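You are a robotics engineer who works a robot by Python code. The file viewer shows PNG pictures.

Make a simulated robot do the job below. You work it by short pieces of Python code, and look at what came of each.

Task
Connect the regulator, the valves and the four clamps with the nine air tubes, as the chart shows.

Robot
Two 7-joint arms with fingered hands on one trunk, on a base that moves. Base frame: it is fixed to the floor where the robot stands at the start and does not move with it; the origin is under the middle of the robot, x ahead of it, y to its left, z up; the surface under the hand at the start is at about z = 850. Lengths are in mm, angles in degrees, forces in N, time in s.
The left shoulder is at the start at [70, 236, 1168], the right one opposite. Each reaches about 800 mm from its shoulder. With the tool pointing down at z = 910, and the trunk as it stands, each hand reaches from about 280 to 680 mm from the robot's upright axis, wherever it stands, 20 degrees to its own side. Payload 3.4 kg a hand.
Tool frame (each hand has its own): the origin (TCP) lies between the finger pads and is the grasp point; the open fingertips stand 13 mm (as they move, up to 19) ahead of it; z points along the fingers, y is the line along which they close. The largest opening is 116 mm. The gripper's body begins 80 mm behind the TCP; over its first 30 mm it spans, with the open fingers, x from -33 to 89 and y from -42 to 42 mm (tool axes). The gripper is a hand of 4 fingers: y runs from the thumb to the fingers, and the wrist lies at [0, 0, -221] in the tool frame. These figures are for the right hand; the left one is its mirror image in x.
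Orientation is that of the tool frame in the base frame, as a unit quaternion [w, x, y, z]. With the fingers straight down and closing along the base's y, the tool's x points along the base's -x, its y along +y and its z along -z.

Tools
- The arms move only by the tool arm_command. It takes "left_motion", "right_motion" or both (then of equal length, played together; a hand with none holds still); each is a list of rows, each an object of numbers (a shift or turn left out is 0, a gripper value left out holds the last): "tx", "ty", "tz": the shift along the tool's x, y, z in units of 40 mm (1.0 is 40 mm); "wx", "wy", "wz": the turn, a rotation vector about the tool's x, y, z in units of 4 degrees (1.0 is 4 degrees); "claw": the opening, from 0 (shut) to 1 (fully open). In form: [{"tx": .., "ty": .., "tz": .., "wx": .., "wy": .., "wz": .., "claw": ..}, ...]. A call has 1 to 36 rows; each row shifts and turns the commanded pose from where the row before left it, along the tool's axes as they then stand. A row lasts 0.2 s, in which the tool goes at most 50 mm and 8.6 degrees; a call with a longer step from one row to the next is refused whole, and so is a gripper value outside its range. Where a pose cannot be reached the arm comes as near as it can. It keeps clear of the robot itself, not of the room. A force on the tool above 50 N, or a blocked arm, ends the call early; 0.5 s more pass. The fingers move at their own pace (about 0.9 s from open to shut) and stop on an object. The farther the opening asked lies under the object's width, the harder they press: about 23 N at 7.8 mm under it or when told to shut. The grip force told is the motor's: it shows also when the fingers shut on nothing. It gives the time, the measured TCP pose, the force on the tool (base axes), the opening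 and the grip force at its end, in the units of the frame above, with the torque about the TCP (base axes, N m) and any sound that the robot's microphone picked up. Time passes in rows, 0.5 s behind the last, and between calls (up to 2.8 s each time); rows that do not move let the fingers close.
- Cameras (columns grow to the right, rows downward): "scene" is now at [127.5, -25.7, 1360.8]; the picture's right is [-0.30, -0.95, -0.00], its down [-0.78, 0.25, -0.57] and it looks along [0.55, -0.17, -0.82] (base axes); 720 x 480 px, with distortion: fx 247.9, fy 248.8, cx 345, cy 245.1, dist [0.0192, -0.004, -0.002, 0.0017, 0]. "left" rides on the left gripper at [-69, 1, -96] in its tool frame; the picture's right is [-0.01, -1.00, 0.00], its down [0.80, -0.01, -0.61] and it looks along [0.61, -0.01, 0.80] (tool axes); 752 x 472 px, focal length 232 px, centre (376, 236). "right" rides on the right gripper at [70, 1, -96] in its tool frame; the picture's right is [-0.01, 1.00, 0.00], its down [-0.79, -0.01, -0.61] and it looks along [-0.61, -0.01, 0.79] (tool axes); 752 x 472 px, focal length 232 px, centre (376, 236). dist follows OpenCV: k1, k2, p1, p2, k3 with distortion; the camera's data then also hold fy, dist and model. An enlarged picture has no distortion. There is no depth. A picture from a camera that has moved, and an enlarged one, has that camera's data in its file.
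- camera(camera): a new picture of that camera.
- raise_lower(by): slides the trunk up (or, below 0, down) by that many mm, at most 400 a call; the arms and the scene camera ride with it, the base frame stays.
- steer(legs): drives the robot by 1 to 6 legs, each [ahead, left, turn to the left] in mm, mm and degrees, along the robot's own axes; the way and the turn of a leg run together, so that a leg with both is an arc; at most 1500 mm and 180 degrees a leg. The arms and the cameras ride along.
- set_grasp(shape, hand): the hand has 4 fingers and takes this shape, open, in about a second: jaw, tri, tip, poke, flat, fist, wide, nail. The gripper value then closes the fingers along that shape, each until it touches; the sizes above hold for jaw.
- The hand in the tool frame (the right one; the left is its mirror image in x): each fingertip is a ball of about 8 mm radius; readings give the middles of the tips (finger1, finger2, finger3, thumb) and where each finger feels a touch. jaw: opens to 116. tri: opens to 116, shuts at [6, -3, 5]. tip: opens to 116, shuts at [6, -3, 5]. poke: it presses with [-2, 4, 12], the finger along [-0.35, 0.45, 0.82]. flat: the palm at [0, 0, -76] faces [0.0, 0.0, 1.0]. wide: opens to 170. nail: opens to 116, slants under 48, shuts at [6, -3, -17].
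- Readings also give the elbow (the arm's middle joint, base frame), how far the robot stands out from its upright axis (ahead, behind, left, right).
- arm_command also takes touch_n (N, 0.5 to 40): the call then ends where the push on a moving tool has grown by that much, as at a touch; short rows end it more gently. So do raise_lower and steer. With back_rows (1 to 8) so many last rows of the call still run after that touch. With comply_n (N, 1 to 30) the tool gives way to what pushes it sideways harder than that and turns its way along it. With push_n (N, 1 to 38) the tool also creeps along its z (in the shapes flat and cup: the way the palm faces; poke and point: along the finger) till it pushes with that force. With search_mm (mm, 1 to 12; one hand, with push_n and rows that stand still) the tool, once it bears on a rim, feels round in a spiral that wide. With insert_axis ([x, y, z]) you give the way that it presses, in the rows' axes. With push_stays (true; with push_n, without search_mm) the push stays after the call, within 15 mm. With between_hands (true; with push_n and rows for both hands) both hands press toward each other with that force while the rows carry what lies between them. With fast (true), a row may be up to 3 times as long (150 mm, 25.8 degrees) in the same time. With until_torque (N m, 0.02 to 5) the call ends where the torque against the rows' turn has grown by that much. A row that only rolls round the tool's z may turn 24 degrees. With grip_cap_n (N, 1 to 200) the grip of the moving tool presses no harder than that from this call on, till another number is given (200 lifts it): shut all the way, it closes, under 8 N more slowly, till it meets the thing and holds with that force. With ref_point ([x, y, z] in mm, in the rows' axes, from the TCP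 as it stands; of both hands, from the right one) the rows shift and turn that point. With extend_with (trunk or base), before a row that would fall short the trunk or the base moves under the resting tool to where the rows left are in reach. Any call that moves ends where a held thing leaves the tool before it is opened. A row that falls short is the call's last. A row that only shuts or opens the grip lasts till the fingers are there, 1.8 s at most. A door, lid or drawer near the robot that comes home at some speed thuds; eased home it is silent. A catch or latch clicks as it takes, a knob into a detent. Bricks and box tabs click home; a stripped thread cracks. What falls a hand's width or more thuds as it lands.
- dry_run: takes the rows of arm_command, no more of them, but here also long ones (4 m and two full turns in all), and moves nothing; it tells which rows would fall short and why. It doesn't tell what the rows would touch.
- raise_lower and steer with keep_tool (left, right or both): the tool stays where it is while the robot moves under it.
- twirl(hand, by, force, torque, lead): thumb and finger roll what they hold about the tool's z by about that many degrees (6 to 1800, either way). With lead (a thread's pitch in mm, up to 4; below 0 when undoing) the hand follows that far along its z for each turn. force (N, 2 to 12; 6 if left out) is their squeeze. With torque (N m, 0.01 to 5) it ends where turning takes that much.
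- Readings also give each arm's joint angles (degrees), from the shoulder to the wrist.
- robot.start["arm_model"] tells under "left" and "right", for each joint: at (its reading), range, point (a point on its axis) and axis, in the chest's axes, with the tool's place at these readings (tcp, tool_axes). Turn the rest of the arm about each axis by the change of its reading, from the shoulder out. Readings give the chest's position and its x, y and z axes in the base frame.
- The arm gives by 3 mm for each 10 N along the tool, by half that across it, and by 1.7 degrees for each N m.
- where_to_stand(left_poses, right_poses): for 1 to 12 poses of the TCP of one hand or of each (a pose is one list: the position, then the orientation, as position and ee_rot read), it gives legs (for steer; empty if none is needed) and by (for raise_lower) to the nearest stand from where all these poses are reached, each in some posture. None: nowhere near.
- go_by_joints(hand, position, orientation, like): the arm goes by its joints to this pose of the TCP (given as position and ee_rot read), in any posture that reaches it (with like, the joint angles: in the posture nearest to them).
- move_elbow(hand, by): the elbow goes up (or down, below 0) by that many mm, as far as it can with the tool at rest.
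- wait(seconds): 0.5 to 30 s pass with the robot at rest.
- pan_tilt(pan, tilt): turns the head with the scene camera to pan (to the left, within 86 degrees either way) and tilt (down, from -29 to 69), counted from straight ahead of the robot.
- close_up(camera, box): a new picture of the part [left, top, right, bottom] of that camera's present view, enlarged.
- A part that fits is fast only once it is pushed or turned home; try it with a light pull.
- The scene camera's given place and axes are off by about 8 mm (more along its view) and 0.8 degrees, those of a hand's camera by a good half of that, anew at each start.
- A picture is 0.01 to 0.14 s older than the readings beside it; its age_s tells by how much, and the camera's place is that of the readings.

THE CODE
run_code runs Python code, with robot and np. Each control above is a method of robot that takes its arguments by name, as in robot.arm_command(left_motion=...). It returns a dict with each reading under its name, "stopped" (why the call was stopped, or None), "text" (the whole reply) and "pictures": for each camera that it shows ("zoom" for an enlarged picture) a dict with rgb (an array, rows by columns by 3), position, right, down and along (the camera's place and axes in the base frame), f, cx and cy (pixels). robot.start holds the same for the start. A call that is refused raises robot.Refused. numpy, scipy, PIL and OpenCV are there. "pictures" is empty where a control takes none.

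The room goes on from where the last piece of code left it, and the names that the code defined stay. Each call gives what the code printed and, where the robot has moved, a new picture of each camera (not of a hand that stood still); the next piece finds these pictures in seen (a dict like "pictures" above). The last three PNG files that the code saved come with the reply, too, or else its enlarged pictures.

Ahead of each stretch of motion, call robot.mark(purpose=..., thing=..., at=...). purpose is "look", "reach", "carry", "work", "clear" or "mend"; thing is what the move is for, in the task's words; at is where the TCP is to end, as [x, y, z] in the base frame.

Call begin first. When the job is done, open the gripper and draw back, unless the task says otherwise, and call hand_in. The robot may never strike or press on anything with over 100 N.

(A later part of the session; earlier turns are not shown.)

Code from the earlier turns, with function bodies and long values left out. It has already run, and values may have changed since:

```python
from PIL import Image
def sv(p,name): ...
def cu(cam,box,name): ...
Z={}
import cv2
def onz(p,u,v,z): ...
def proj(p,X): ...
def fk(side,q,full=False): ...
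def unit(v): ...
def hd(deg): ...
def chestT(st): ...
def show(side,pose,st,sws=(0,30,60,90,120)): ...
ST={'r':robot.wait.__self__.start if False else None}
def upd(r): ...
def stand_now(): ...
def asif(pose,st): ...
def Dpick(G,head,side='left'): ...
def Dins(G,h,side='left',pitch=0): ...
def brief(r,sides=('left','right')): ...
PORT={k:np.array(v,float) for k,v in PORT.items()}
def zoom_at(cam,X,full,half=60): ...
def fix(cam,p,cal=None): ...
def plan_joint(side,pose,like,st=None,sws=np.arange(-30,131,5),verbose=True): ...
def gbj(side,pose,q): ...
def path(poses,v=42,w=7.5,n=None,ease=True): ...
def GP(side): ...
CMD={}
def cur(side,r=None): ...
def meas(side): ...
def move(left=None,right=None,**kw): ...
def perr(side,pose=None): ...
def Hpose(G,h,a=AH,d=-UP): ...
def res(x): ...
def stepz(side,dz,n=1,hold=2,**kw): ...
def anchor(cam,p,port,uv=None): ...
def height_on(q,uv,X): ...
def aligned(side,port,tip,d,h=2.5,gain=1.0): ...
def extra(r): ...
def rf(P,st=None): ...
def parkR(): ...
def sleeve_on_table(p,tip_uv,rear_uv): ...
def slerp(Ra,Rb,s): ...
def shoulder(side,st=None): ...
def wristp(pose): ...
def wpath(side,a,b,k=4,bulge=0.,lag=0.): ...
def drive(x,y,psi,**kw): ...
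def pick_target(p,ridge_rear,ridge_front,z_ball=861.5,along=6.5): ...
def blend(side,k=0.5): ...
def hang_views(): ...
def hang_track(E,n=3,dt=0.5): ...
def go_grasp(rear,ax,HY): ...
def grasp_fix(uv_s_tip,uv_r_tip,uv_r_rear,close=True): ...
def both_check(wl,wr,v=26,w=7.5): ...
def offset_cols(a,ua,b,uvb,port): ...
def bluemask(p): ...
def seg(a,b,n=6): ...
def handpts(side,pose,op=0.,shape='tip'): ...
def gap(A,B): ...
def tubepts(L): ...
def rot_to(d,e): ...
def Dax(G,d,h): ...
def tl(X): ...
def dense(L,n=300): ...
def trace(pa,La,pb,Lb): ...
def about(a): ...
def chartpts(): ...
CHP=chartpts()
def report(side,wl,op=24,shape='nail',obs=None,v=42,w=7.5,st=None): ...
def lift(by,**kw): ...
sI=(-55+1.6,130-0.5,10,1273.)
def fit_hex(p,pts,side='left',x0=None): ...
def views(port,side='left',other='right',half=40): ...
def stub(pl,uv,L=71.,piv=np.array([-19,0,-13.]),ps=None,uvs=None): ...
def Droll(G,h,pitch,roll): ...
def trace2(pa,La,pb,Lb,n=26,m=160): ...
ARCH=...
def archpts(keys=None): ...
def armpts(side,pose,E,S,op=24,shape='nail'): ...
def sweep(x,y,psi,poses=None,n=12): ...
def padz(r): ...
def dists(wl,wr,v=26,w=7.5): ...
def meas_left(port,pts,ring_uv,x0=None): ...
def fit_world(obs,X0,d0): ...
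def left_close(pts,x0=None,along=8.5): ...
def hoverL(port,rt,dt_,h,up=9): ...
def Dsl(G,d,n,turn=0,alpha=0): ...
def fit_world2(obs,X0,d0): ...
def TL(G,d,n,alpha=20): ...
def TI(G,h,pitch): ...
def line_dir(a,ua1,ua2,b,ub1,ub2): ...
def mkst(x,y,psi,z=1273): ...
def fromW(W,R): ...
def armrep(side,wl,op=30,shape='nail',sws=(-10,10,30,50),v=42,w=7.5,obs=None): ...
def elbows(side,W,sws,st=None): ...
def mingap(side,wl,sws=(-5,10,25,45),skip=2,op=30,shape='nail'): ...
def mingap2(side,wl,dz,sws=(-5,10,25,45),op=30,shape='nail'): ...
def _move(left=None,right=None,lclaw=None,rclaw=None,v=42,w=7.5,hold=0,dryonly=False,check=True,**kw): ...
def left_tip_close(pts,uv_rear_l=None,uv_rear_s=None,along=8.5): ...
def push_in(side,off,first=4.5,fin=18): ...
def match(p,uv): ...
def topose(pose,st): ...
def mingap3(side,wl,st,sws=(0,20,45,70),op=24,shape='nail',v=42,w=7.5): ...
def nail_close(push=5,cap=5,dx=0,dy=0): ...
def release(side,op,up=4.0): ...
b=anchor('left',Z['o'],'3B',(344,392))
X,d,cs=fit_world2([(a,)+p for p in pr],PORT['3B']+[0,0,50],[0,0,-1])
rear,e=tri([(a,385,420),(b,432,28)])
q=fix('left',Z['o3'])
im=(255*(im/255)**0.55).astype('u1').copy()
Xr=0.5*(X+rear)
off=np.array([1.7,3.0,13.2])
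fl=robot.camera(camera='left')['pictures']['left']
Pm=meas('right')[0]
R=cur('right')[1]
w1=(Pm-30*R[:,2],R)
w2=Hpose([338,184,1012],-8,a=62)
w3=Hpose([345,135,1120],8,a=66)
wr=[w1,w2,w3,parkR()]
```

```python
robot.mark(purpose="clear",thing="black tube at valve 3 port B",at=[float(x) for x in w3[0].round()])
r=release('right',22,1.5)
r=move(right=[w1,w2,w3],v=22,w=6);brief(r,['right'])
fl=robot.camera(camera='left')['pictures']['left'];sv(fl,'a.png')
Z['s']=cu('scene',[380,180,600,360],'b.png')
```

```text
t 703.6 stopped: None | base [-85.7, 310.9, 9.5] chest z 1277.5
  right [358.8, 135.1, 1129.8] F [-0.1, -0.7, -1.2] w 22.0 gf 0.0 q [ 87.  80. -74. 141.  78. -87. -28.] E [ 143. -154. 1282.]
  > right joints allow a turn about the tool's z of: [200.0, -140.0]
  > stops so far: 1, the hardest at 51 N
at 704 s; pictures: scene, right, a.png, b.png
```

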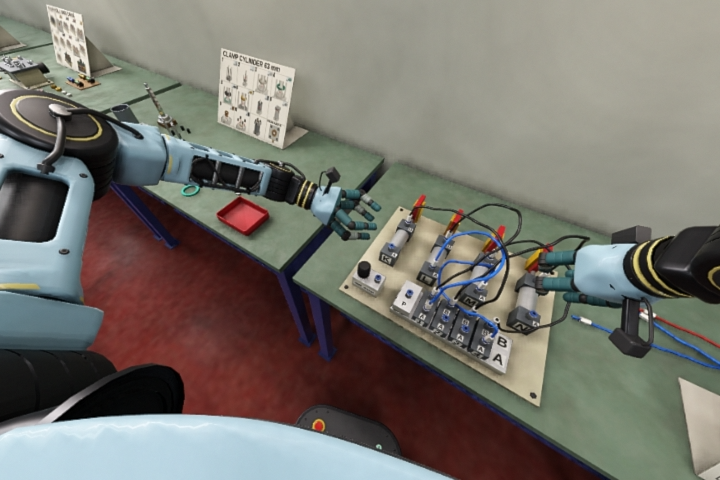

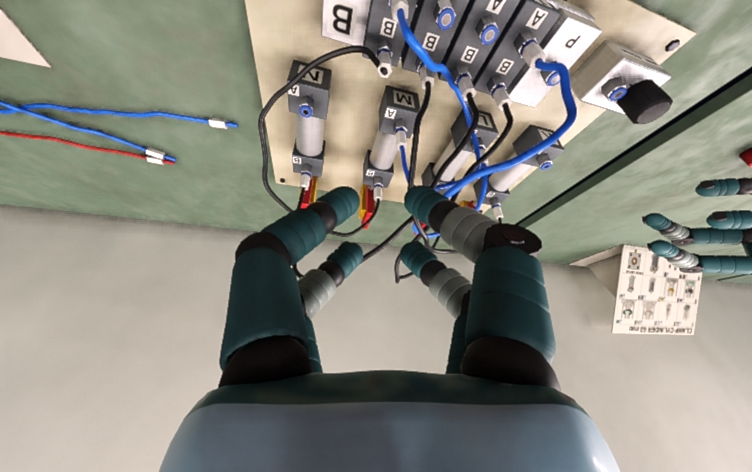

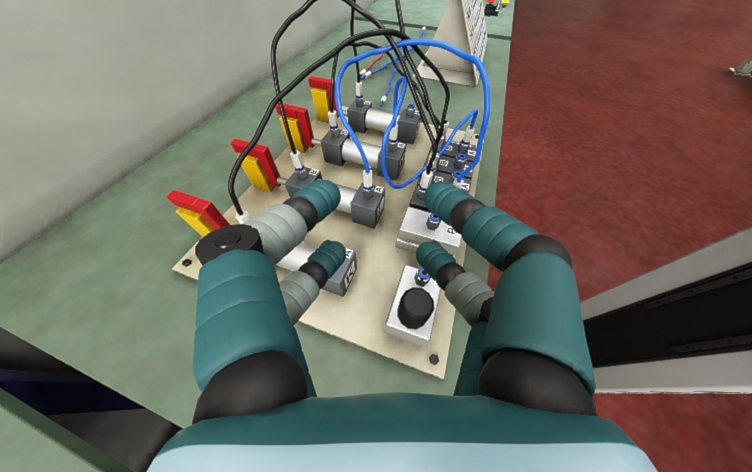

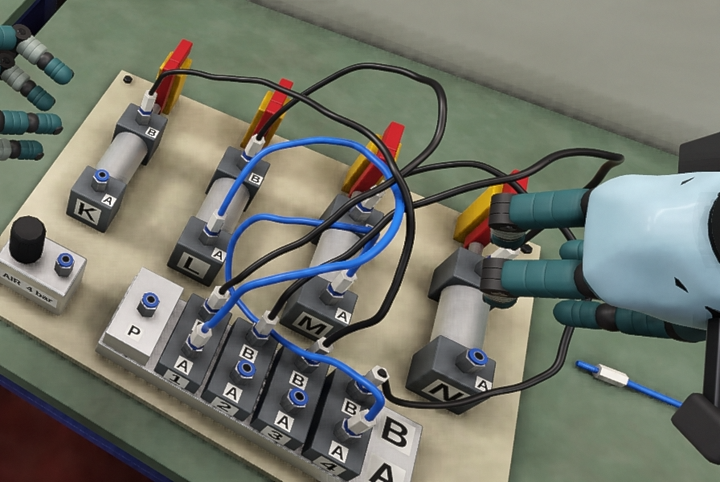

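```python
Z['o']=cu('left',[200,0,540,225],'a.png')
Z['r']=cu('right',[380,0,600,290],'b.png')
```

```text
at 704 s; pictures: a.png, b.png
```

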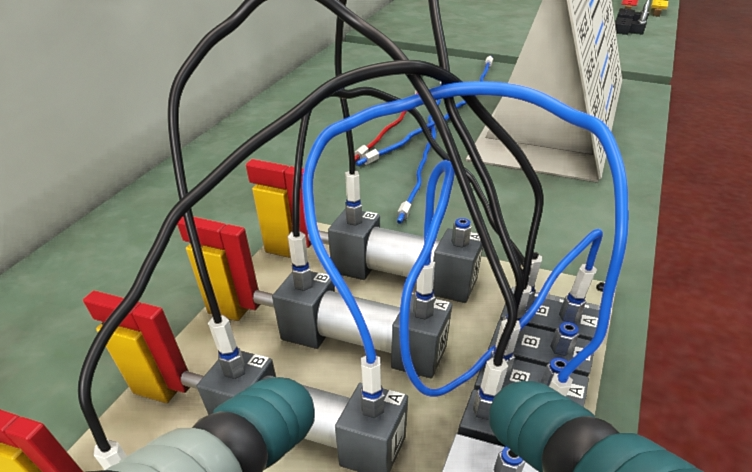

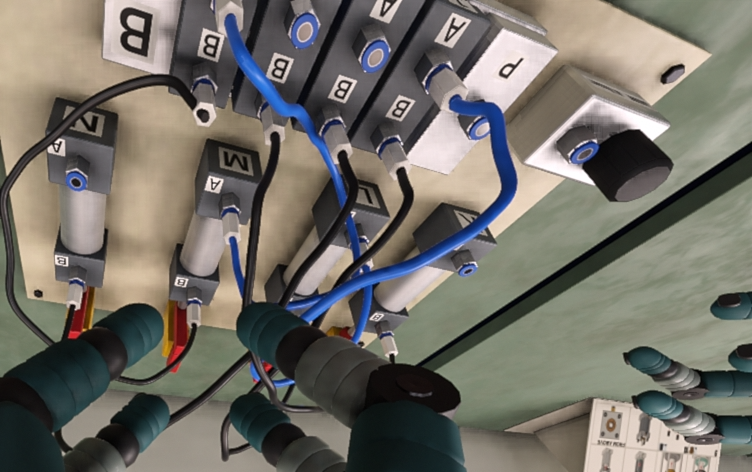

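```python
S_=fix('scene',Z['s']);L_=fix('left',Z['o'])
A1=trace2(S_,[(203,330),(222,308),(240,290),(290,275),(350,265),(385,240),(399,205),(385,168),(350,145),(305,140),(265,152),(238,185),(217,218)],L_,[(562,382),(590,352),(608,315),(617,260),(621,200),(603,135),(545,102),(480,90),(420,100),(350,122),(318,148),(309,195),(330,265),(358,315),(371,362)],n=18)
B3=trace2(S_,[(326,345),(360,328),(388,303),(406,255),(410,210),(392,160),(350,122),(290,90),(230,77),(170,72),(153,90)],L_,[(524,292),(530,250),(537,195),(505,135),(460,85),(420,67),(370,72),(320,97),(260,140),(200,192),(160,245),(115,320),(90,365),(88,405),(105,450)],n=18)
B1=trace2(S_,[(221,292),(250,268),(300,240),(350,205),(400,177),(430,150),(443,110),(430,80),(370,67),(320,80),(285,108),(258,138)],L_,[(497,366),(512,320),(500,255),(465,170),(425,90),(385,45),(335,0),(300,-20),(255,0),(200,45),(175,100),(180,180),(205,265),(220,322)],n=18)
for nm,T in (('1A',A1),('3B',B3),('1B',B1)): print(nm,int(np.linalg.norm(np.diff(T,axis=0),axis=1).sum()));print(T.round().astype(int).tolist());ARCH[nm]=T
for h in (-25,-15,-7,5):
  for pt in (15,28):
    print(h,pt,'2A',[int(min(gap(handpts('left',TI(PORT['2A']+[0,0,z],h,pt),6),archpts([k])) for z in (15,40))) for k in ('1A','1B','2B','3B','4A')],'3A',[int(min(gap(handpts('left',TI(PORT['3A']+[0,0,z],h,pt),6),archpts([k])) for z in (15,40))) for k in ('1A','1B','2B','3B','4A')])
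for h in (-10,10,30,50):
    print(h,'right 3A',[int(min(gap(handpts('right',Hpose(PORT['3A']+[0,0,z],h),6),archpts([k])) for z in (15,40))) for k in ('1A','1B','2B','3B','4A','4B')])
```

```text
1A 469
[[339, 284, 946], [331, 283, 1004], [337, 276, 1030], [342, 262, 1047], [350, 247, 1056], [358, 231, 1063], [374, 214, 1063], [394, 200, 1065], [422, 193, 1065], [456, 193, 1057], [489, 201, 1048], [503, 220, 1044], [508, 240, 1037], [506, 261, 1028], [495, 280, 1020], [484, 289, 999], [470, 295, 976], [461, 298, 947]]
3B 474
[[370, 187, 945], [372, 179, 978], [376, 175, 1004], [390, 171, 1021], [405, 173, 1038], [422, 177, 1051], [439, 183, 1064], [454, 196, 1072], [475, 207, 1073], [495, 223, 1068], [519, 240, 1058], [537, 259, 1049], [557, 281, 1037], [565, 305, 1028], [573, 331, 1018], [584, 357, 1002], [590, 385, 988], [594, 402, 948]]
1B 477
[[382, 278, 946], [383, 270, 986], [393, 257, 1005], [407, 243, 1020], [420, 231, 1035], [434, 220, 1049], [448, 206, 1060], [464, 192, 1069], [483, 182, 1079], [504, 180, 1091], [525, 186, 1101], [553, 198, 1093], [562, 218, 1085], [593, 232, 1053], [587, 252, 1039], [582, 265, 1016], [576, 276, 987], [574, 283, 950]]
-25 15 2A [-6, 32, 22, 42, 33] 3A [23, 55, 35, 23, 3]
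-25 28 2A [-10, 26, 14, 34, 30] 3A [21, 48, 30, 15, -3]
-15 15 2A [0, 32, 24, 41, 31] 3A [30, 63, 36, 25, 3]
-15 28 2A [-6, 27, 16, 35, 31] 3A [25, 56, 31, 17, -2]
-7 15 2A [3, 32, 24, 41, 30] 3A [37, 64, 36, 23, 3]
-7 28 2A [-2, 26, 16, 36, 30] 3A [30, 59, 30, 15, -1]
5 15 2A [9, 33, 22, 41, 29] 3A [47, 64, 36, 21, 2]
5 28 2A [3, 26, 14, 36, 27] 3A [38, 58, 29, 12, 0]
-10 right 3A [20, 45, 22, 5, -5, 24]
10 right 3A [27, 51, 20, 2, -1, 28]
30 right 3A [38, 49, 21, 5, -8, 24]
50 right 3A [47, 51, 20, 3, -3, 11]
at 704 s; pictures: none, as the robot has not moved
```

```python
Gb3=np.array([585,-246,861.5])+9*hd(61)
stP=(55,-105,-27,1275)
PLw=Dins(Gb3+[-10,-10,380],-112,pitch=66);PL=asif(PLw,stP);print(PL[0],np.linalg.norm(wristp(PL)-shoulder('left')))
move(left=[PL],right=[parkR()],dryonly=True)
sweep(*stP[:3],poses={'left':PL,'right':parkR()})
pre=Dpick(Gb3+[0,0,135],61)
mingap3('left',[PLw,pre,Dpick(Gb3,61),Dpick(Gb3-30*hd(-29),61)],stP,sws=(20,45,70,95))
show('left',Dpick(Gb3,61),stP,(30,60,90));print(np.linalg.norm(wristp(Dpick(Gb3,61))-shoulder('left',stP)))
move(left=[PL,asif(pre,stP),asif(Dpick(Gb3,61),stP)],dryonly=True)
print(CHP[0].min(0),CHP[0].max(0))
```

```text
[ 430.96  488.23 1235.92] 490.1419285456251
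8 rows; left hand would fall short: row 4, 5, 6, 7, 8 (row 4: joint 3, 7 at its end (1 is at the shoulder); short by 21.0 mm and 6.0 degrees; another posture of the arm reaches the last pose; with extend_with the robot looks for a place from which the rows are in reach)
left chart 179.0 loops 121.0 lowest 1220.0
right chart 211.0 loops 216.0 lowest 1220.0
13 rows; chart [84. 89. 89. 89.] loops [59. 18.  7. 27.] wall 225 wrist 477 520
    30 [ 41.   5. -39.  59.  27. -92.  27.] E [ 401.   -9. 1083.] clr 93
    30 [  41.    5.  -39.   59. -153.   92. -153.] E [ 401.   -9. 1083.] clr 93
    60 [ 53.  14. -66.  59.  53. -82.  38.] E [ 443.   11. 1123.] clr 93
    60 [  53.   14.  -66.   59. -127.   82. -142.] E [ 443.   11. 1123.] clr 93
    90 [ 69.  17. -97.  59.  79. -70.  44.] E [ 471.    7. 1177.] clr 93
    90 [  69.   17.  -97.   59. -101.   70. -136.] E [ 471.    7. 1177.] clr 93
529.8811029790247
18 rows; left hand would fall short: row 4, 5, 6, 7, 8, 14, 17 (row 4: joint 3, 7 at its end (1 is at the shoulder); short by 32.0 mm and 8.0 degrees; another posture of the arm reaches the last pose; with extend_with the robot looks for a place from which the rows are in reach)
[ 223. -677.  850.] [ 418. -248. 1115.]
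at 704 s; pictures: scene
```

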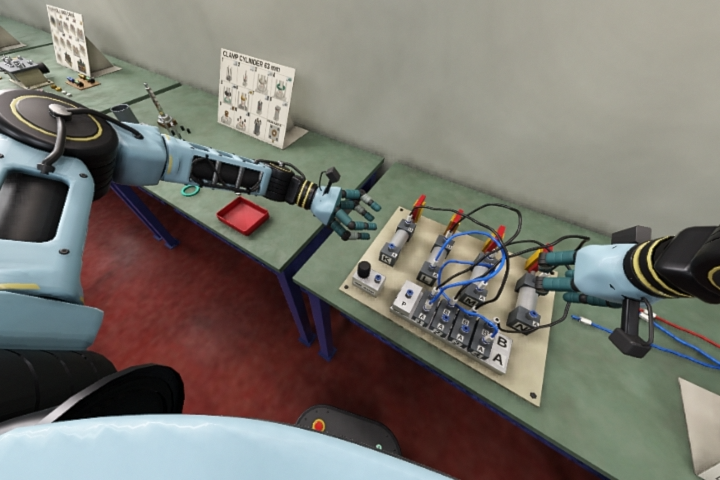

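```python
show('left',PL,stand_now(),(20,40,60,80))
print(ST['r']['left_joint angles'])
for nm,wl in (('a',[TI([470,470,1140],-55,25),PL]),('b',[TI([480,450,1120],-45,30),Dins([470,470,1220],-55,pitch=55),PL])):
    move(left=wl,dryonly=True)
```

```text
    60 [  86.   26.  -54.   76.   93. -104.   56.] E [ 181.  702. 1279.] clr 365
    60 [  86.   26.  -54.   76.  -87.  104. -124.] E [ 181.  702. 1279.] clr 365
    80 [100.  32. -75.  76. 109. -92.  54.] E [ 164.  720. 1327.] clr 413
    80 [ 100.   32.  -75.   76.  -71.   92. -126.] E [ 164.  720. 1327.] clr 413
[104.2, 41.5, -137.7, 87.4, 23.6, 48.4, 146.5]
11 rows; left hand would fall short: row 5, 6, 7, 8, 9, 10, 11 (row 5: joint 3, 7 at its end (1 is at the shoulder); short by 6.0 mm and 2.0 degrees; another posture of the arm reaches the last pose; with extend_with the robot looks for a place from which the rows are in reach)
13 rows; left hand would fall short: row 7, 8, 9, 10, 11, 12, 13 (row 7: joint 3, 7 at its end (1 is at the shoulder); short by 26.0 mm and 8.0 degrees; another posture of the arm reaches the last pose; with extend_with the robot looks for a place from which the rows are in reach)
at 704 s; pictures: scene
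```

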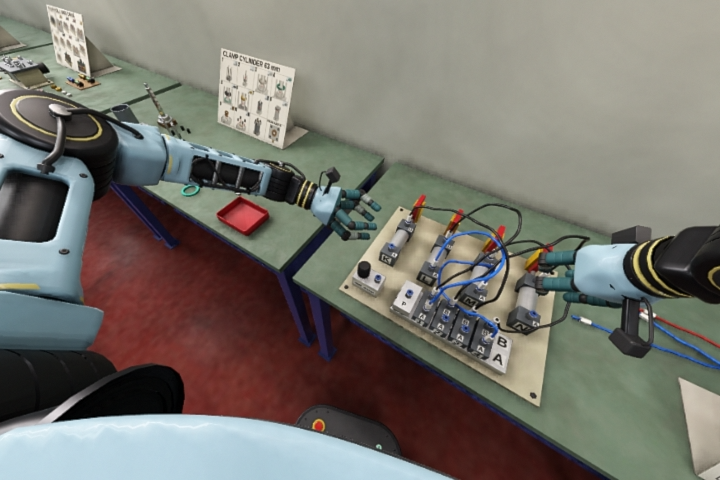

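```python
q1=plan_joint('left',PL,np.array([90,28,-60,76,97,-100,55]));print(q1.round())
q0=np.array(ST['r']['left_joint angles']);c,Rc=chestT(stand_now())
for s in np.linspace(0,1,9):
    P,R,pt,_=fk('left',q0+s*(q1-q0),True);H=handpts('left',(c+Rc@P,Rc@R),40);print(round(s,2),int(gap(H,archpts())),int((H[0][:,2]-H[1]).min()))
```

```text
0.0 [ 410.  468. 1067.] W [ 365.  674. 1135.] E [ 131.  761. 1310.] off 1 clr 396 730
0.12 [ 497.  459. 1111.] W [ 387.  642. 1170.] E [ 139.  753. 1309.] off 82 clr 395 730
0.25 [ 561.  468. 1153.] W [ 403.  613. 1207.] E [ 147.  746. 1307.] off 140 clr 393 749
0.38 [ 599.  486. 1183.] W [ 414.  590. 1247.] E [ 154.  738. 1304.] off 173 clr 390 777
0.5 [ 609.  502. 1198.] W [ 420.  572. 1288.] E [ 160.  731. 1302.] off 182 clr 388 797
0.62 [ 594.  508. 1201.] W [ 421.  562. 1329.] E [ 165.  725. 1300.] off 168 clr 386 800
0.75 [ 556.  503. 1203.] W [ 419.  559. 1368.] E [ 170.  719. 1297.] off 129 clr 383 787
0.88 [ 499.  492. 1213.] W [ 415.  563. 1405.] E [ 174.  713. 1294.] off 71 clr 380 770
1.0 [ 431.  488. 1236.] W [ 408.  575. 1438.] E [ 177.  708. 1290.] off 0 clr 376 765
[  89.   28.  -59.   76.   97. -101.   56.]
0.0 174 1038
0.12 143 1076
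0.25 147 1114
0.38 175 1143
0.5 196 1159
0.62 205 1164
0.75 216 1170
0.88 238 1186
1.0 273 1214
at 704 s; pictures: none, as the robot has not moved
```

```python
robot.mark(purpose="reach",thing="blue tube for valve 3 port A",at=[float(x) for x in Dpick(Gb3,61)[0].round()])
r=move(right=[parkR()],rclaw=34)
r=gbj('left',PL,q1);CMD['left']=meas('left');brief(r);perr('left',PL)
r=upd(robot.set_grasp(shape='nail',hand='left'))
sweep(*stP[:3])
```

```text
t 709.2 stopped: None | base [-85.7, 310.9, 9.5] chest z 1280.1
  left [431.0, 489.6, 1235.6] F [0.1, -0.2, 0.1] w 40.4 gf 0.0 q [ 91.  30. -62.  78.  99. -98.  56.] E [ 171.  713. 1300.]
  right [394.4, 102.0, 1349.3] F [-0.5, 0.1, -0.6] w 33.6 gf 0.1 q [102.  82. -56. 114. 110. -88. -85.] E [ 126. -161. 1310.]
  > stops so far: 1, the hardest at 51 N
  err left [ 0.   1.4 -0.3] [-0.1 -0.3  0. ]
left chart 179.0 loops 111.0 lowest 1222.0
right chart 211.0 loops 216.0 lowest 1222.0
at 710 s; pictures: scene, right, left
```

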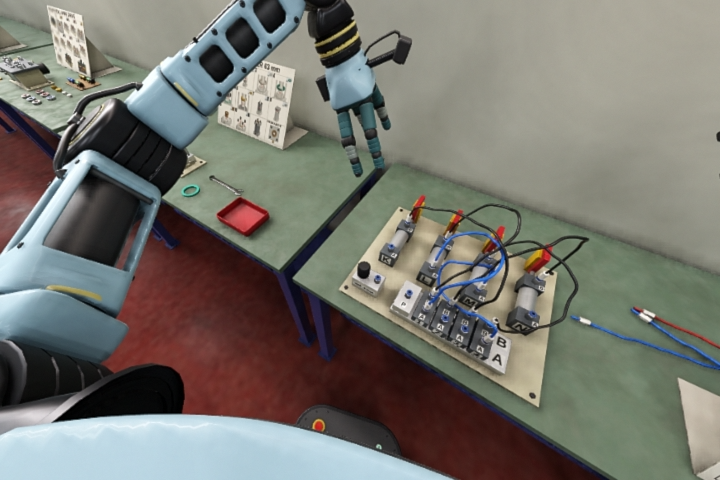

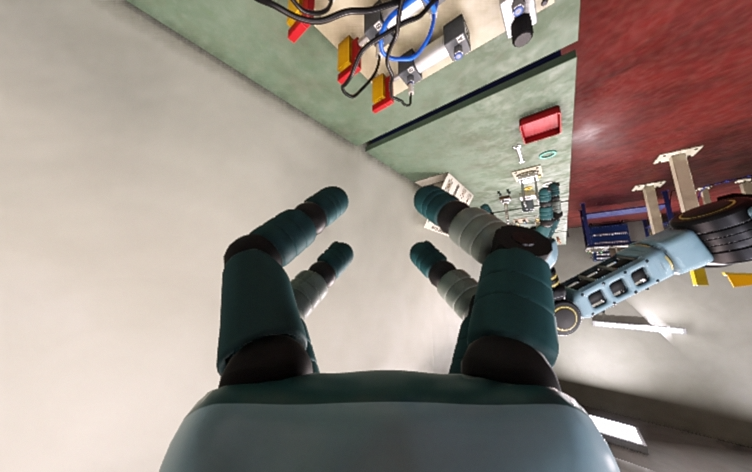

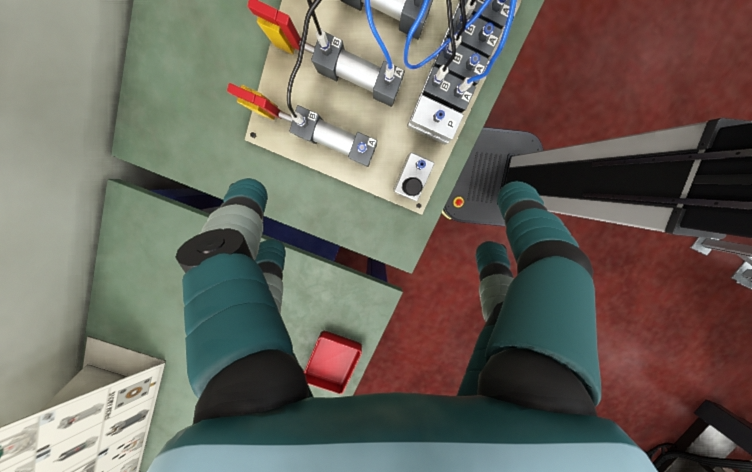

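```python
r=drive(*stP[:3]);brief(r,['left'])
Z['p']=cu('left',[300,40,460,200],'a.png')
Z['s']=cu('scene',[250,230,480,380],'b.png')
```

```text
t 713.0 stopped: None | base [53.6, -104.8, -27.2] chest z 1279.1
  left [569.4, -270.7, 1236.2] F [0.7, -0.1, -0.4] w 115.9 gf 0.0 q [ 91.  30. -62.  77.  99. -99.  56.] E [ 497.   60. 1299.]
  > stops so far: 1, the hardest at 51 N
at 713 s; pictures: scene, right, left, a.png, b.png
```

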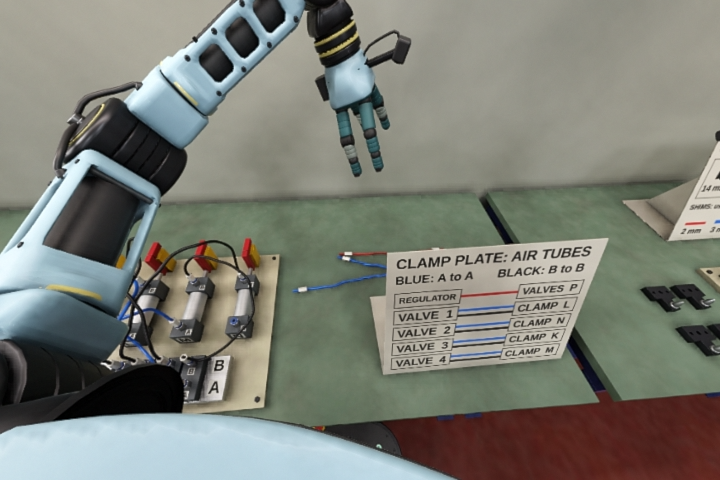

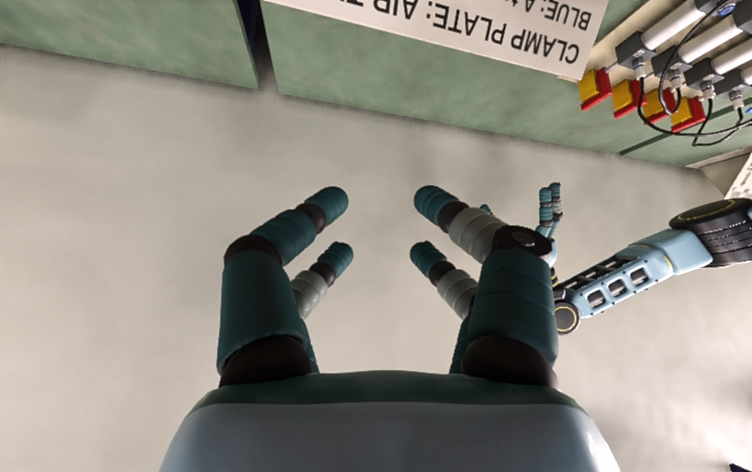

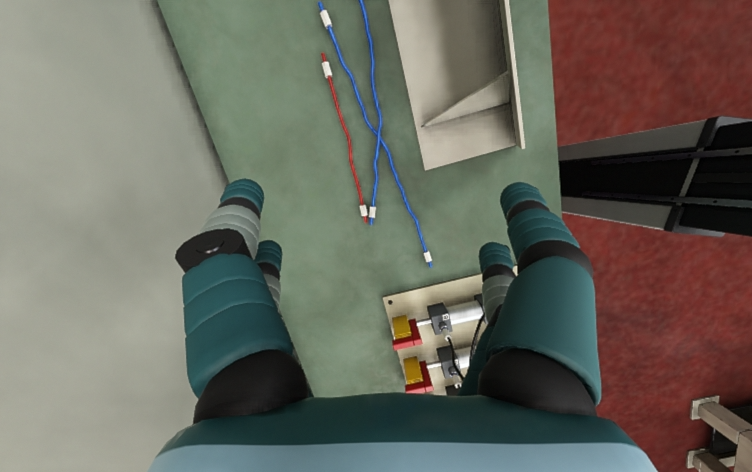

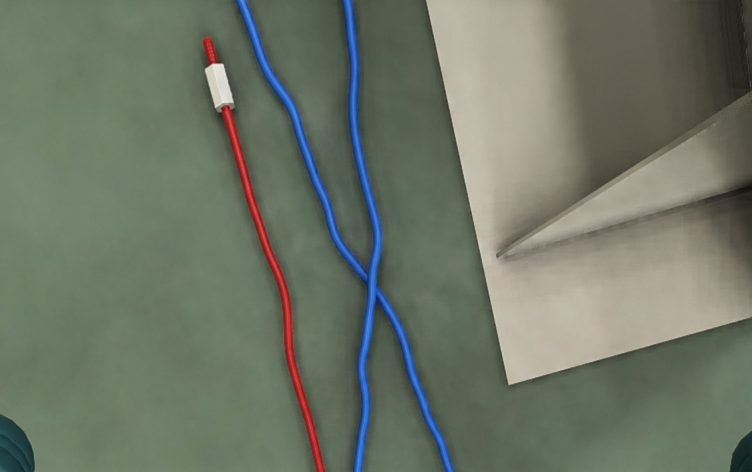

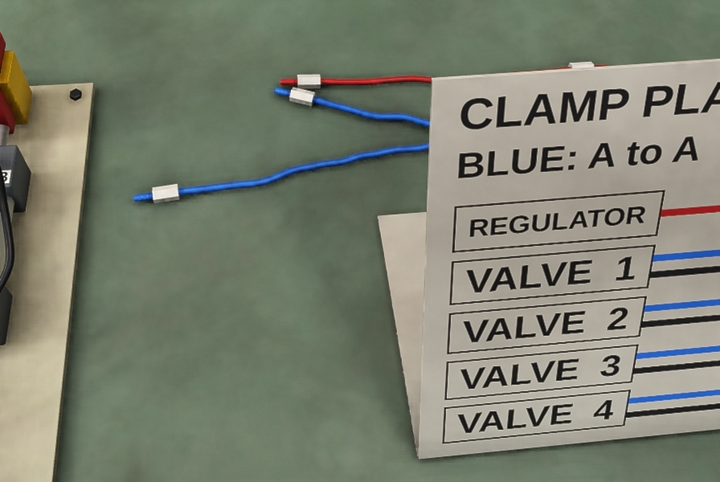

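```python
Z['p']=cu('left',[325,160,425,232],'a.png')
F=fix('left',seen['left'])
print('chart foot',[onz(F,*uv,851).round() for uv in ((425,170),(390,5),(522,146))],'rib foot',onz(F,422,126,852).round())
print('crossing',onz(F,380,137,857).round(),'b2',onz(F,428,257,857).round())
```

```text
chart foot [array([ 457., -273.,  851.]), array([ 422., -566.,  851.]), array([ 257., -243.,  851.])] rib foot [ 435. -355.  852.]
crossing [ 521. -367.  857.] b2 [514. -92. 857.]
at 713 s; pictures: a.png
```

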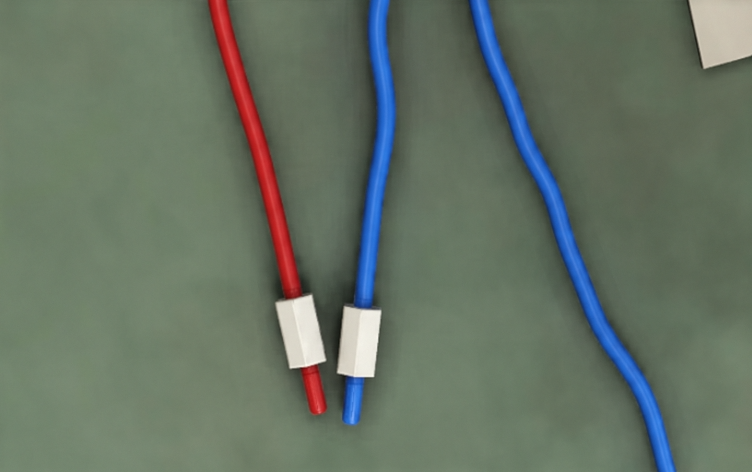

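```python
p=fix('left',Z['p'])
br,bf=onz(p,362,308,863),onz(p,354,377,863);db=unit(bf-br);nb=np.array([db[1],-db[0],0]);print(br,np.degrees(np.arctan2(db[1],db[0])),nb)
for nm,pts_ in (('red',[(318,412,856),(308,365,863),(293,298,863),(280,230,853),(266,170,853),(245,90,853),(220,10,853)]),('b3',[(369,240,853),(378,175,853),(386,115,853),(380,30,853)]),('b2',[(655,420,853),(610,340,853),(565,235,853),(520,130,853),(483,20,853)])):
    print(nm,[(int((onz(p,*q)-br)@db),round(float((onz(p,*q)-br)@nb),1)) for q in pts_])
```

```text
[ 586.64 -243.63  863.  ] 61.22181782970543 [ 0.88 -0.48  0.  ]
red [(36, 10.5), (20, 15.3), (0, 22.4), (-20, 29.3), (-39, 35.7), (-63, 44.8), (-86, 55.0)]
b3 [(-21, 0.2), (-41, -0.3), (-60, -0.6), (-86, 4.4)]
b2 [(26, -101.9), (1, -82.8), (-30, -62.9), (-61, -43.8), (-93, -27.5)]
at 713 s; pictures: none, as the robot has not moved
```

```python
Gr=br-15*db-3.5*nb;Gr[2]=861.0
rk=Dpick(Gr,61.2);pre=(rk[0]+[0,0,60],rk[1]);mid=Dins(Gr+[0,0,190],-117,pitch=84)
mingap3('left',[cur('left'),mid,pre,rk],stand_now(),sws=(45,70,95))
robot.mark(purpose="reach",thing="blue tube, to draw its sleeve away from the red one",at=[float(x) for x in rk[0].round()])
r=move(left=[mid,(rk[0]+[0,0,28],rk[1])],lclaw=20,v=36,hold=1);brief(r,['left']);perr('left')
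Z['p']=cu('left',[296,150,456,320],'a.png')
```

```text
12 rows; chart [78. 78. 78.] loops [28. 26. 55.] wall 231 wrist 478 535
t 716.0 stopped: None | base [53.6, -104.8, -27.2] chest z 1272.6
  left [566.7, -271.7, 872.5] F [0.2, 0.5, 1.0] w 19.0 gf 0.1 q [ 67.  17. -86.  64.  71. -78.  47.] E [ 468.    8. 1170.]
  > left joints allow a turn about the tool's z of: [220.0, -130.0]
  > stops so far: 1, the hardest at 51 N
  err left [-0.5  0.   0.8] [ 0.5  0.1 -0.3]
at 716 s; pictures: scene, right, left, a.png
```

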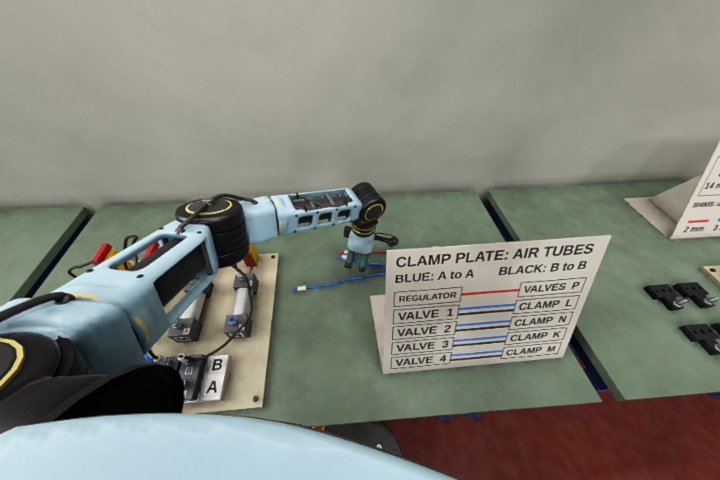

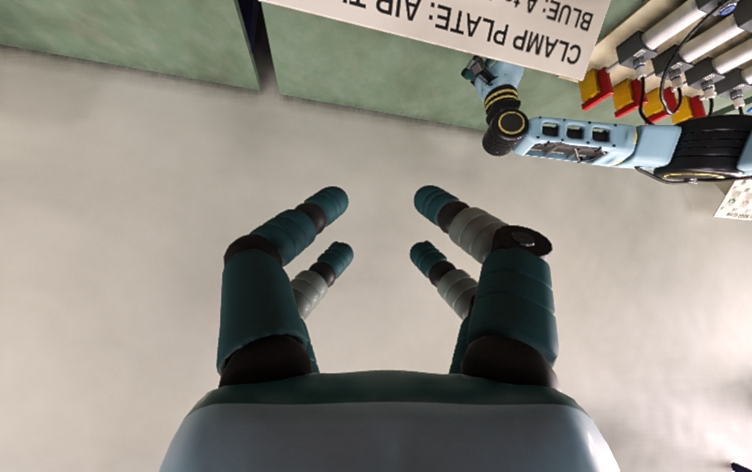

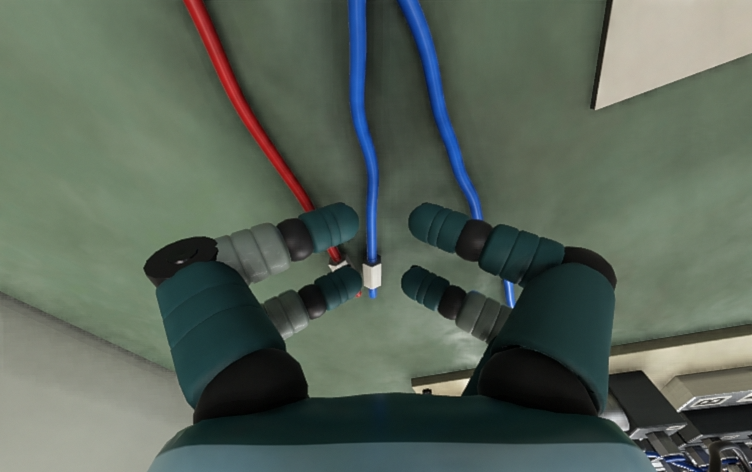

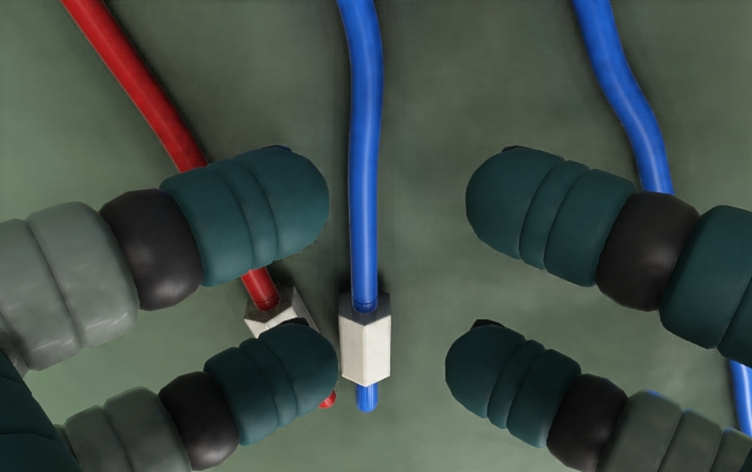

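```python
P,R=cur('left');lo=(np.r_[P[:2],843.0],R)
r=move(left=[(lo[0]+[0,0,8],R),lo],v=10,touch_n=3,check=False);print(r['stopped'] and r['stopped'][:25],r['left_position'],r['left_ft_force'],r.get('left_touch'))
P,R=cur('left');G=P+R@GP('left')
en=Dpick(G-35*nb+[0,0,0.8 if r['stopped'] else 0],78)
robot.mark(purpose="work",thing="blue tube's sleeve, drawn away from the red one",at=[float(x) for x in en[0].round()])
r=move(left=[en],v=7,w=4,check=False,hold=1);brief(r,['left'])
Z['p']=cu('left',[276,170,476,370],'a.png')
```

```text
None [568.3, -272.3, 842.6] [0.9, 0.1, 1.0] [None, None, None, [-20.8, -15.6, -8.2]]
t 719.3 stopped: None | base [53.6, -104.8, -27.2] chest z 1272.4
  left [541.3, -257.0, 842.5] F [1.1, -1.0, 0.0] w 19.0 gf 0.0 q [ 63.  20. -88.  71.  68. -76.  68.] E [ 468.   27. 1153.]
  > left joints allow a turn about the tool's z of: [240.0, -110.0]
  > stops so far: 1, the hardest at 51 N
at 719 s; pictures: scene, left, a.png
```

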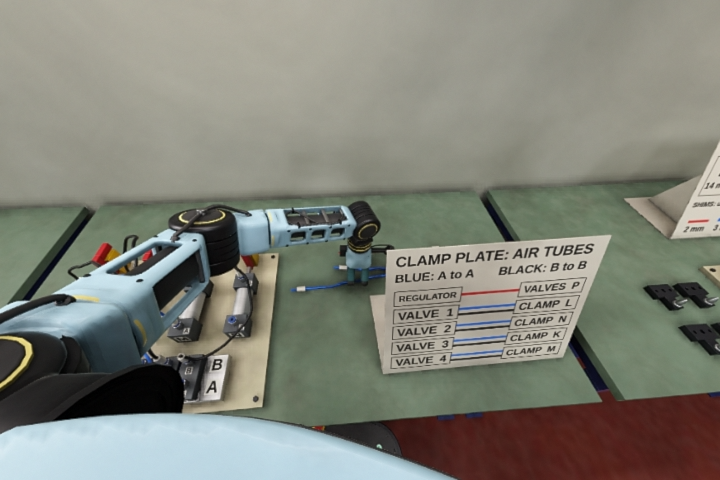

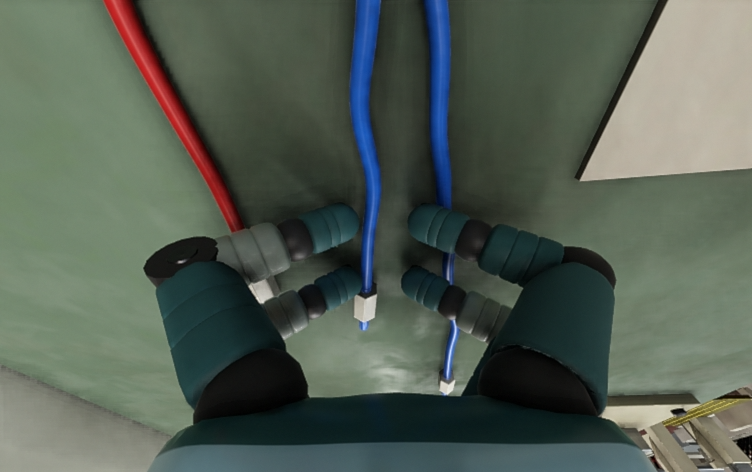

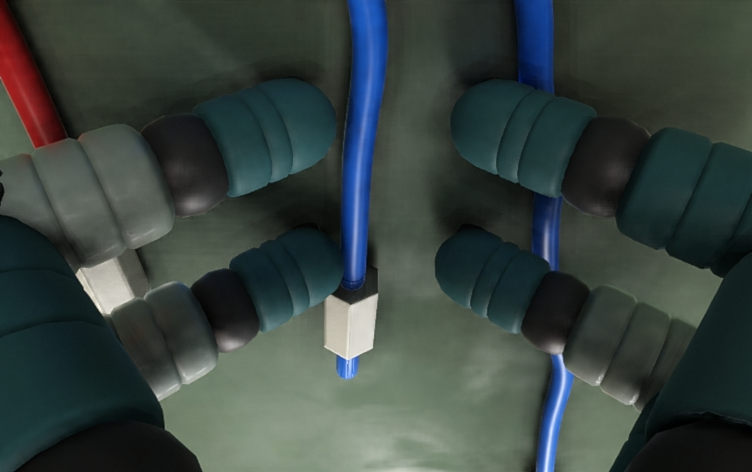

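```python
tg=pick_target(Z['p'],(350,305),(346,360),along=9);P,R=cur('left');dl=R.T@(tg[0]-P);print(dl)
robot.mark(purpose="reach",thing="blue tube for valve 3 port A",at=[float(x) for x in tg[0].round()])
w1=(P+R@np.array([2,dl[1]*0.8,-6]),slerp(R,tg[1],0.5));w2=(P+R@np.array([dl[0]*0.7,dl[1],-8]),tg[1])
r=move(left=[w1,w2,(tg[0]+[0,0,3],tg[1])],lclaw=22,v=9,check=False,hold=1);brief(r,['left']);perr('left')
Z['p']=cu('left',[296,180,456,320],'a.png')
```

```text
sleeve len 21.5 pinch in tool [ 37.17   9.54 -20.25] yaw 3.4
[18.2   8.41 -1.45]
t 720.7 stopped: None | base [53.6, -104.8, -27.2] chest z 1272.4
  left [553.5, -242.2, 846.5] F [-0.4, 0.4, -0.5] w 21.0 gf 0.0 q [ 63.  23. -87.  73.  68. -76.  64.] E [ 469.   44. 1155.]
  > left joints allow a turn about the tool's z of: [230.0, -110.0]
  > stops so far: 1, the hardest at 51 N
  err left [-0.2 -1.4 -1. ] [0.2 0.1 0.1]
at 721 s; pictures: scene, left, a.png
```

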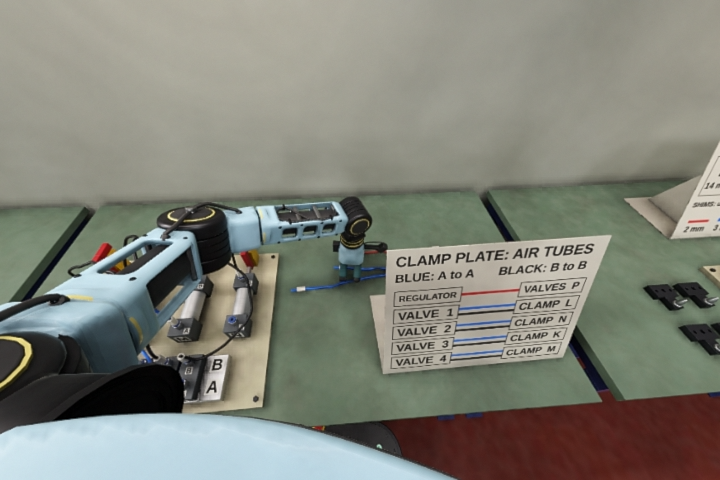

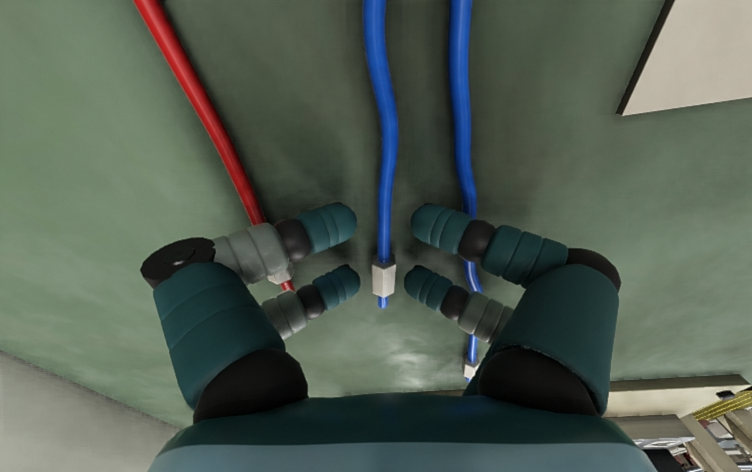

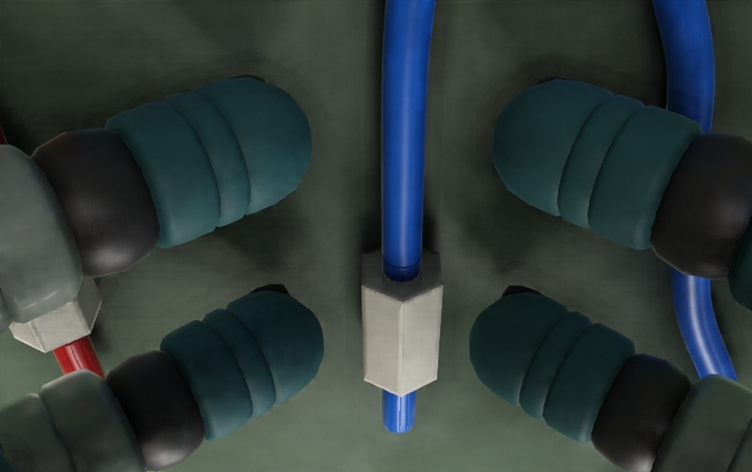

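```python
def nail_close(push=5,cap=5,dx=0,dy=0,dz=2.0):
    P,R=cur('left');P=P+R@np.array([dx,dy,0])
    r=upd(robot.arm_command(left_motion=[{"tx":dx/40,"ty":dy/40,"tz":dz/40}]+[{"tz":0}]*3,push_n=push));print(' press',r['left_position'],r['left_ft_force'],r.get('left_touch'))
    if r['left_position'][2]>843.5: print('too high');CMD['left']=(np.r_[P[:2],meas('left')[0][2]],R);return r
    r=upd(robot.arm_command(left_motion=[{"claw":0.0}]+[{"tz":0}]*3,push_n=push,grip_cap_n=cap));print(' shut',r['left_position'],r['left_mean force'],r['left_grip_force'],r['left_fingertips'][1:3],r.get('left_touch'))
    r=upd(robot.arm_command(left_motion=[{"tz":-0.2}]*3));print(' lift',r['left_position'],r['left_grip_force'],r['left_fingertips'][1:3],r.get('left_touch'))
    CMD['left']=(np.r_[0.5*(P+meas('left')[0])[:2],meas('left')[0][2]],R)
    Z['p2']=cu('left',[296,180,456,320],'b.png');return r
r=nail_close(dx=-0.8,dy=-0.6,dz=3.2)
```

```text
press [551.5, -243.0, 840.9] [1.9, -1.0, 5.3] [[-18.4, 16.6, -8.6], [17.4, 16.5, -9.0], [18.1, -18.1, -8.6], [-18.6, -16.2, -8.9]]
 shut [551.5, -243.4, 840.9] [-0.25, 0.39, 5.75] 4.9 [[19.7, 12.8, -18.1], [19.1, -12.3, -17.3]] [[-17.5, 6.0, -7.4], [17.9, 6.9, -14.9], [18.9, -6.6, -15.1], [-17.6, -4.0, -8.0]]
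 lift [552.7, -242.3, 863.4] 5.4 [[19.0, 12.5, -17.3], [19.1, -12.3, -17.3]] [None, [18.2, 7.2, -14.3], [19.4, -5.5, -14.7], None]
at 724 s; pictures: scene, left, b.png
```

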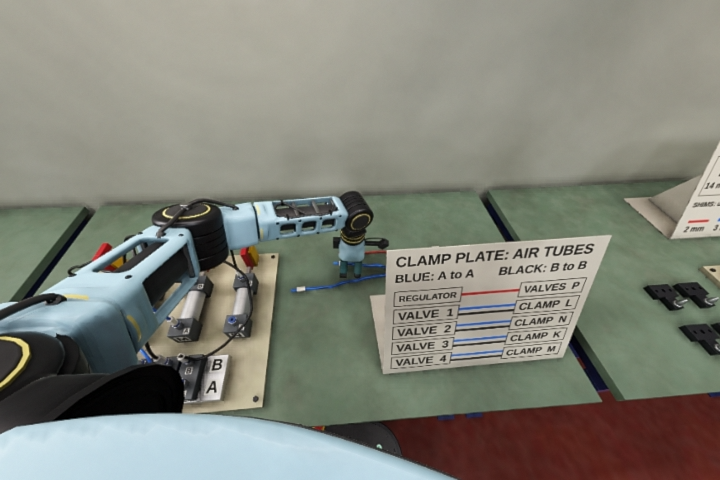

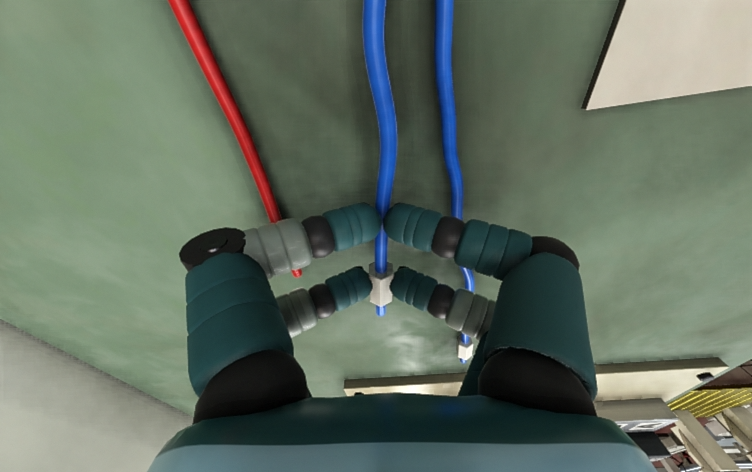

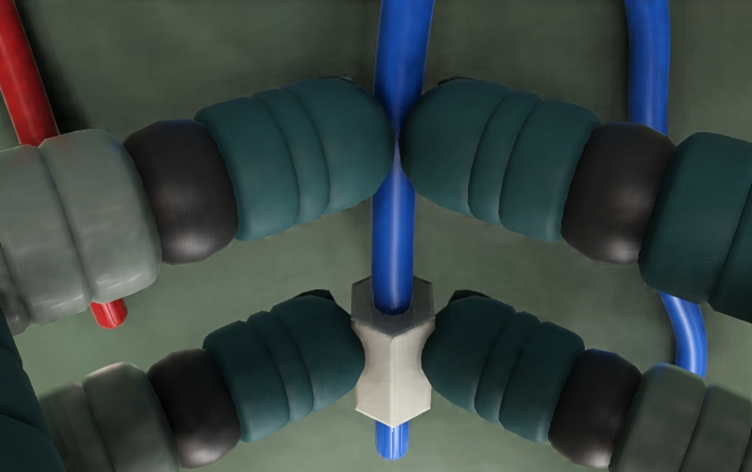

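```python
fin=asif(Dins([450,205,1552],-19,pitch=10),sI);print(fin[0])
wl=[Dins([562,-250,1000],-98,pitch=78),Dins([570,-300,1230],-85,pitch=50),Dins([545,-335,1440],-66,pitch=22),fin]
mingap3('left',[cur('left')]+wl,stand_now(),sws=(30,50,70,90),op=10)
robot.mark(purpose="carry",thing="blue tube for valve 3 port A and clamp K port A",at=[float(x) for x in fin[0].round()])
r=move(left=wl,v=33,w=6);brief(r,['left'])
sweep(-88,315,10)
```

```text
[ 513.53 -364.42 1566.91]
20 rows; chart [81. 81. 81. 81.] loops [25. -5. -5. 20.] wall 236 wrist 433 495
t 729.5 stopped: None | base [53.6, -104.8, -27.2] chest z 1272.5
  left [515.1, -368.1, 1566.2] F [-0.2, 0.1, 0.4] w 2.3 gf 4.8 q [113.  18. -52.  88.  57. -76. 131.] E [ 466.   23. 1398.]
  > left_touch: [-, [18.2, 6.3, -15.0], [18.1, -5.3, -15.2], -]
  > left joints allow a turn about the tool's z of: [310.0, -70.0]
  > stops so far: 1, the hardest at 51 N
left chart 331.0 loops 193.0 lowest 1214.0
right chart 208.0 loops 215.0 lowest 1214.0
at 730 s; pictures: scene, left
```

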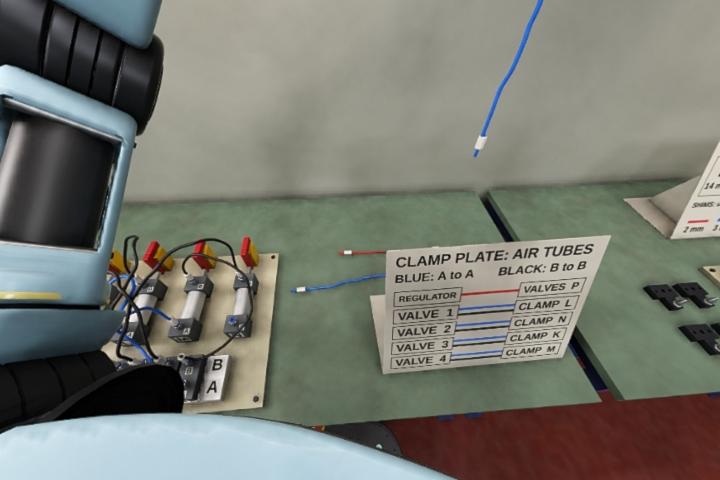

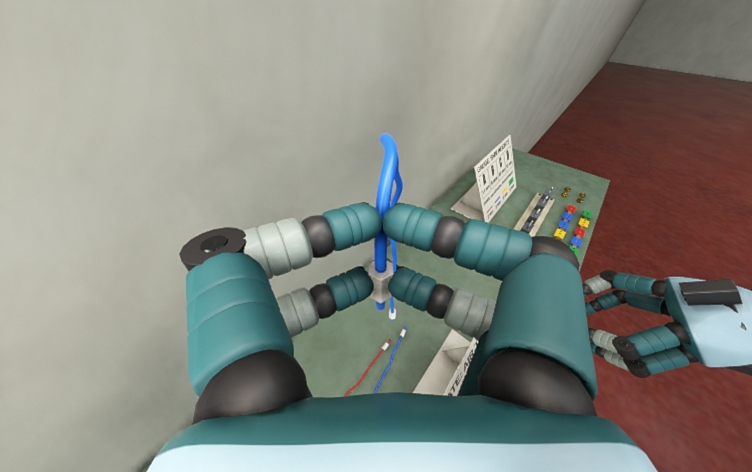

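```python
r=drive(-135,305,10);brief(r)
P,R=cur('left');G=P+R@GP('left');h=unit(np.r_[R[:2,2],0]);E=G+137*h+[0,-10,-336];print('expected',E)
HY=46;pg=Hpose(E-95*hd(HY)+[0,0,45],HY)
robot.mark(purpose="reach",thing="free end of the blue tube",at=[float(x) for x in Hpose(E,HY)[0].round()])
r=move(right=[pg],v=24);brief(r,['right'])
upd(robot.wait(seconds=1.0))
hang_track(E,n=2)
```

```text
t 736.0 stopped: None | base [-134.4, 308.3, 8.8] chest z 1274.2
  left [397.6, 365.1, 1567.1] F [0.0, 0.1, -0.4] w 2.0 gf 4.9 q [113.  18. -52.  88.  57. -76. 131.] E [ 127.  648. 1394.]
  right [342.8, 90.0, 1349.3] F [0.5, -0.5, -0.5] w 33.6 gf 0.0 q [103.  81. -55. 113. 110. -89. -84.] E [  71. -166. 1305.]
  > left_touch: [-, [17.8, 5.6, -15.2], [18.3, -4.1, -15.6], -]
  > stops so far: 1, the hardest at 51 N
expected [ 507.07  314.95 1215.48]
t 738.8 stopped: None | base [-134.4, 308.3, 8.8] chest z 1272.2
  right [449.9, 255.8, 1278.6] F [-0.6, 0.2, -0.1] w 33.6 gf 0.0 q [ 96.  51. -67. 101.  89. -75. -75.] E [ 190.  -77. 1306.]
  > left_touch: [-, [17.3, 6.1, -15.0], [17.7, -5.0, -14.4], -]
  > right joints allow a turn about the tool's z of: [240.0, -90.0]
  > stops so far: 1, the hardest at 51 N
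739.9 [349. 278.]
740.4 [346. 275.]
at 740 s; pictures: scene, right, left, a.png, b.png
```

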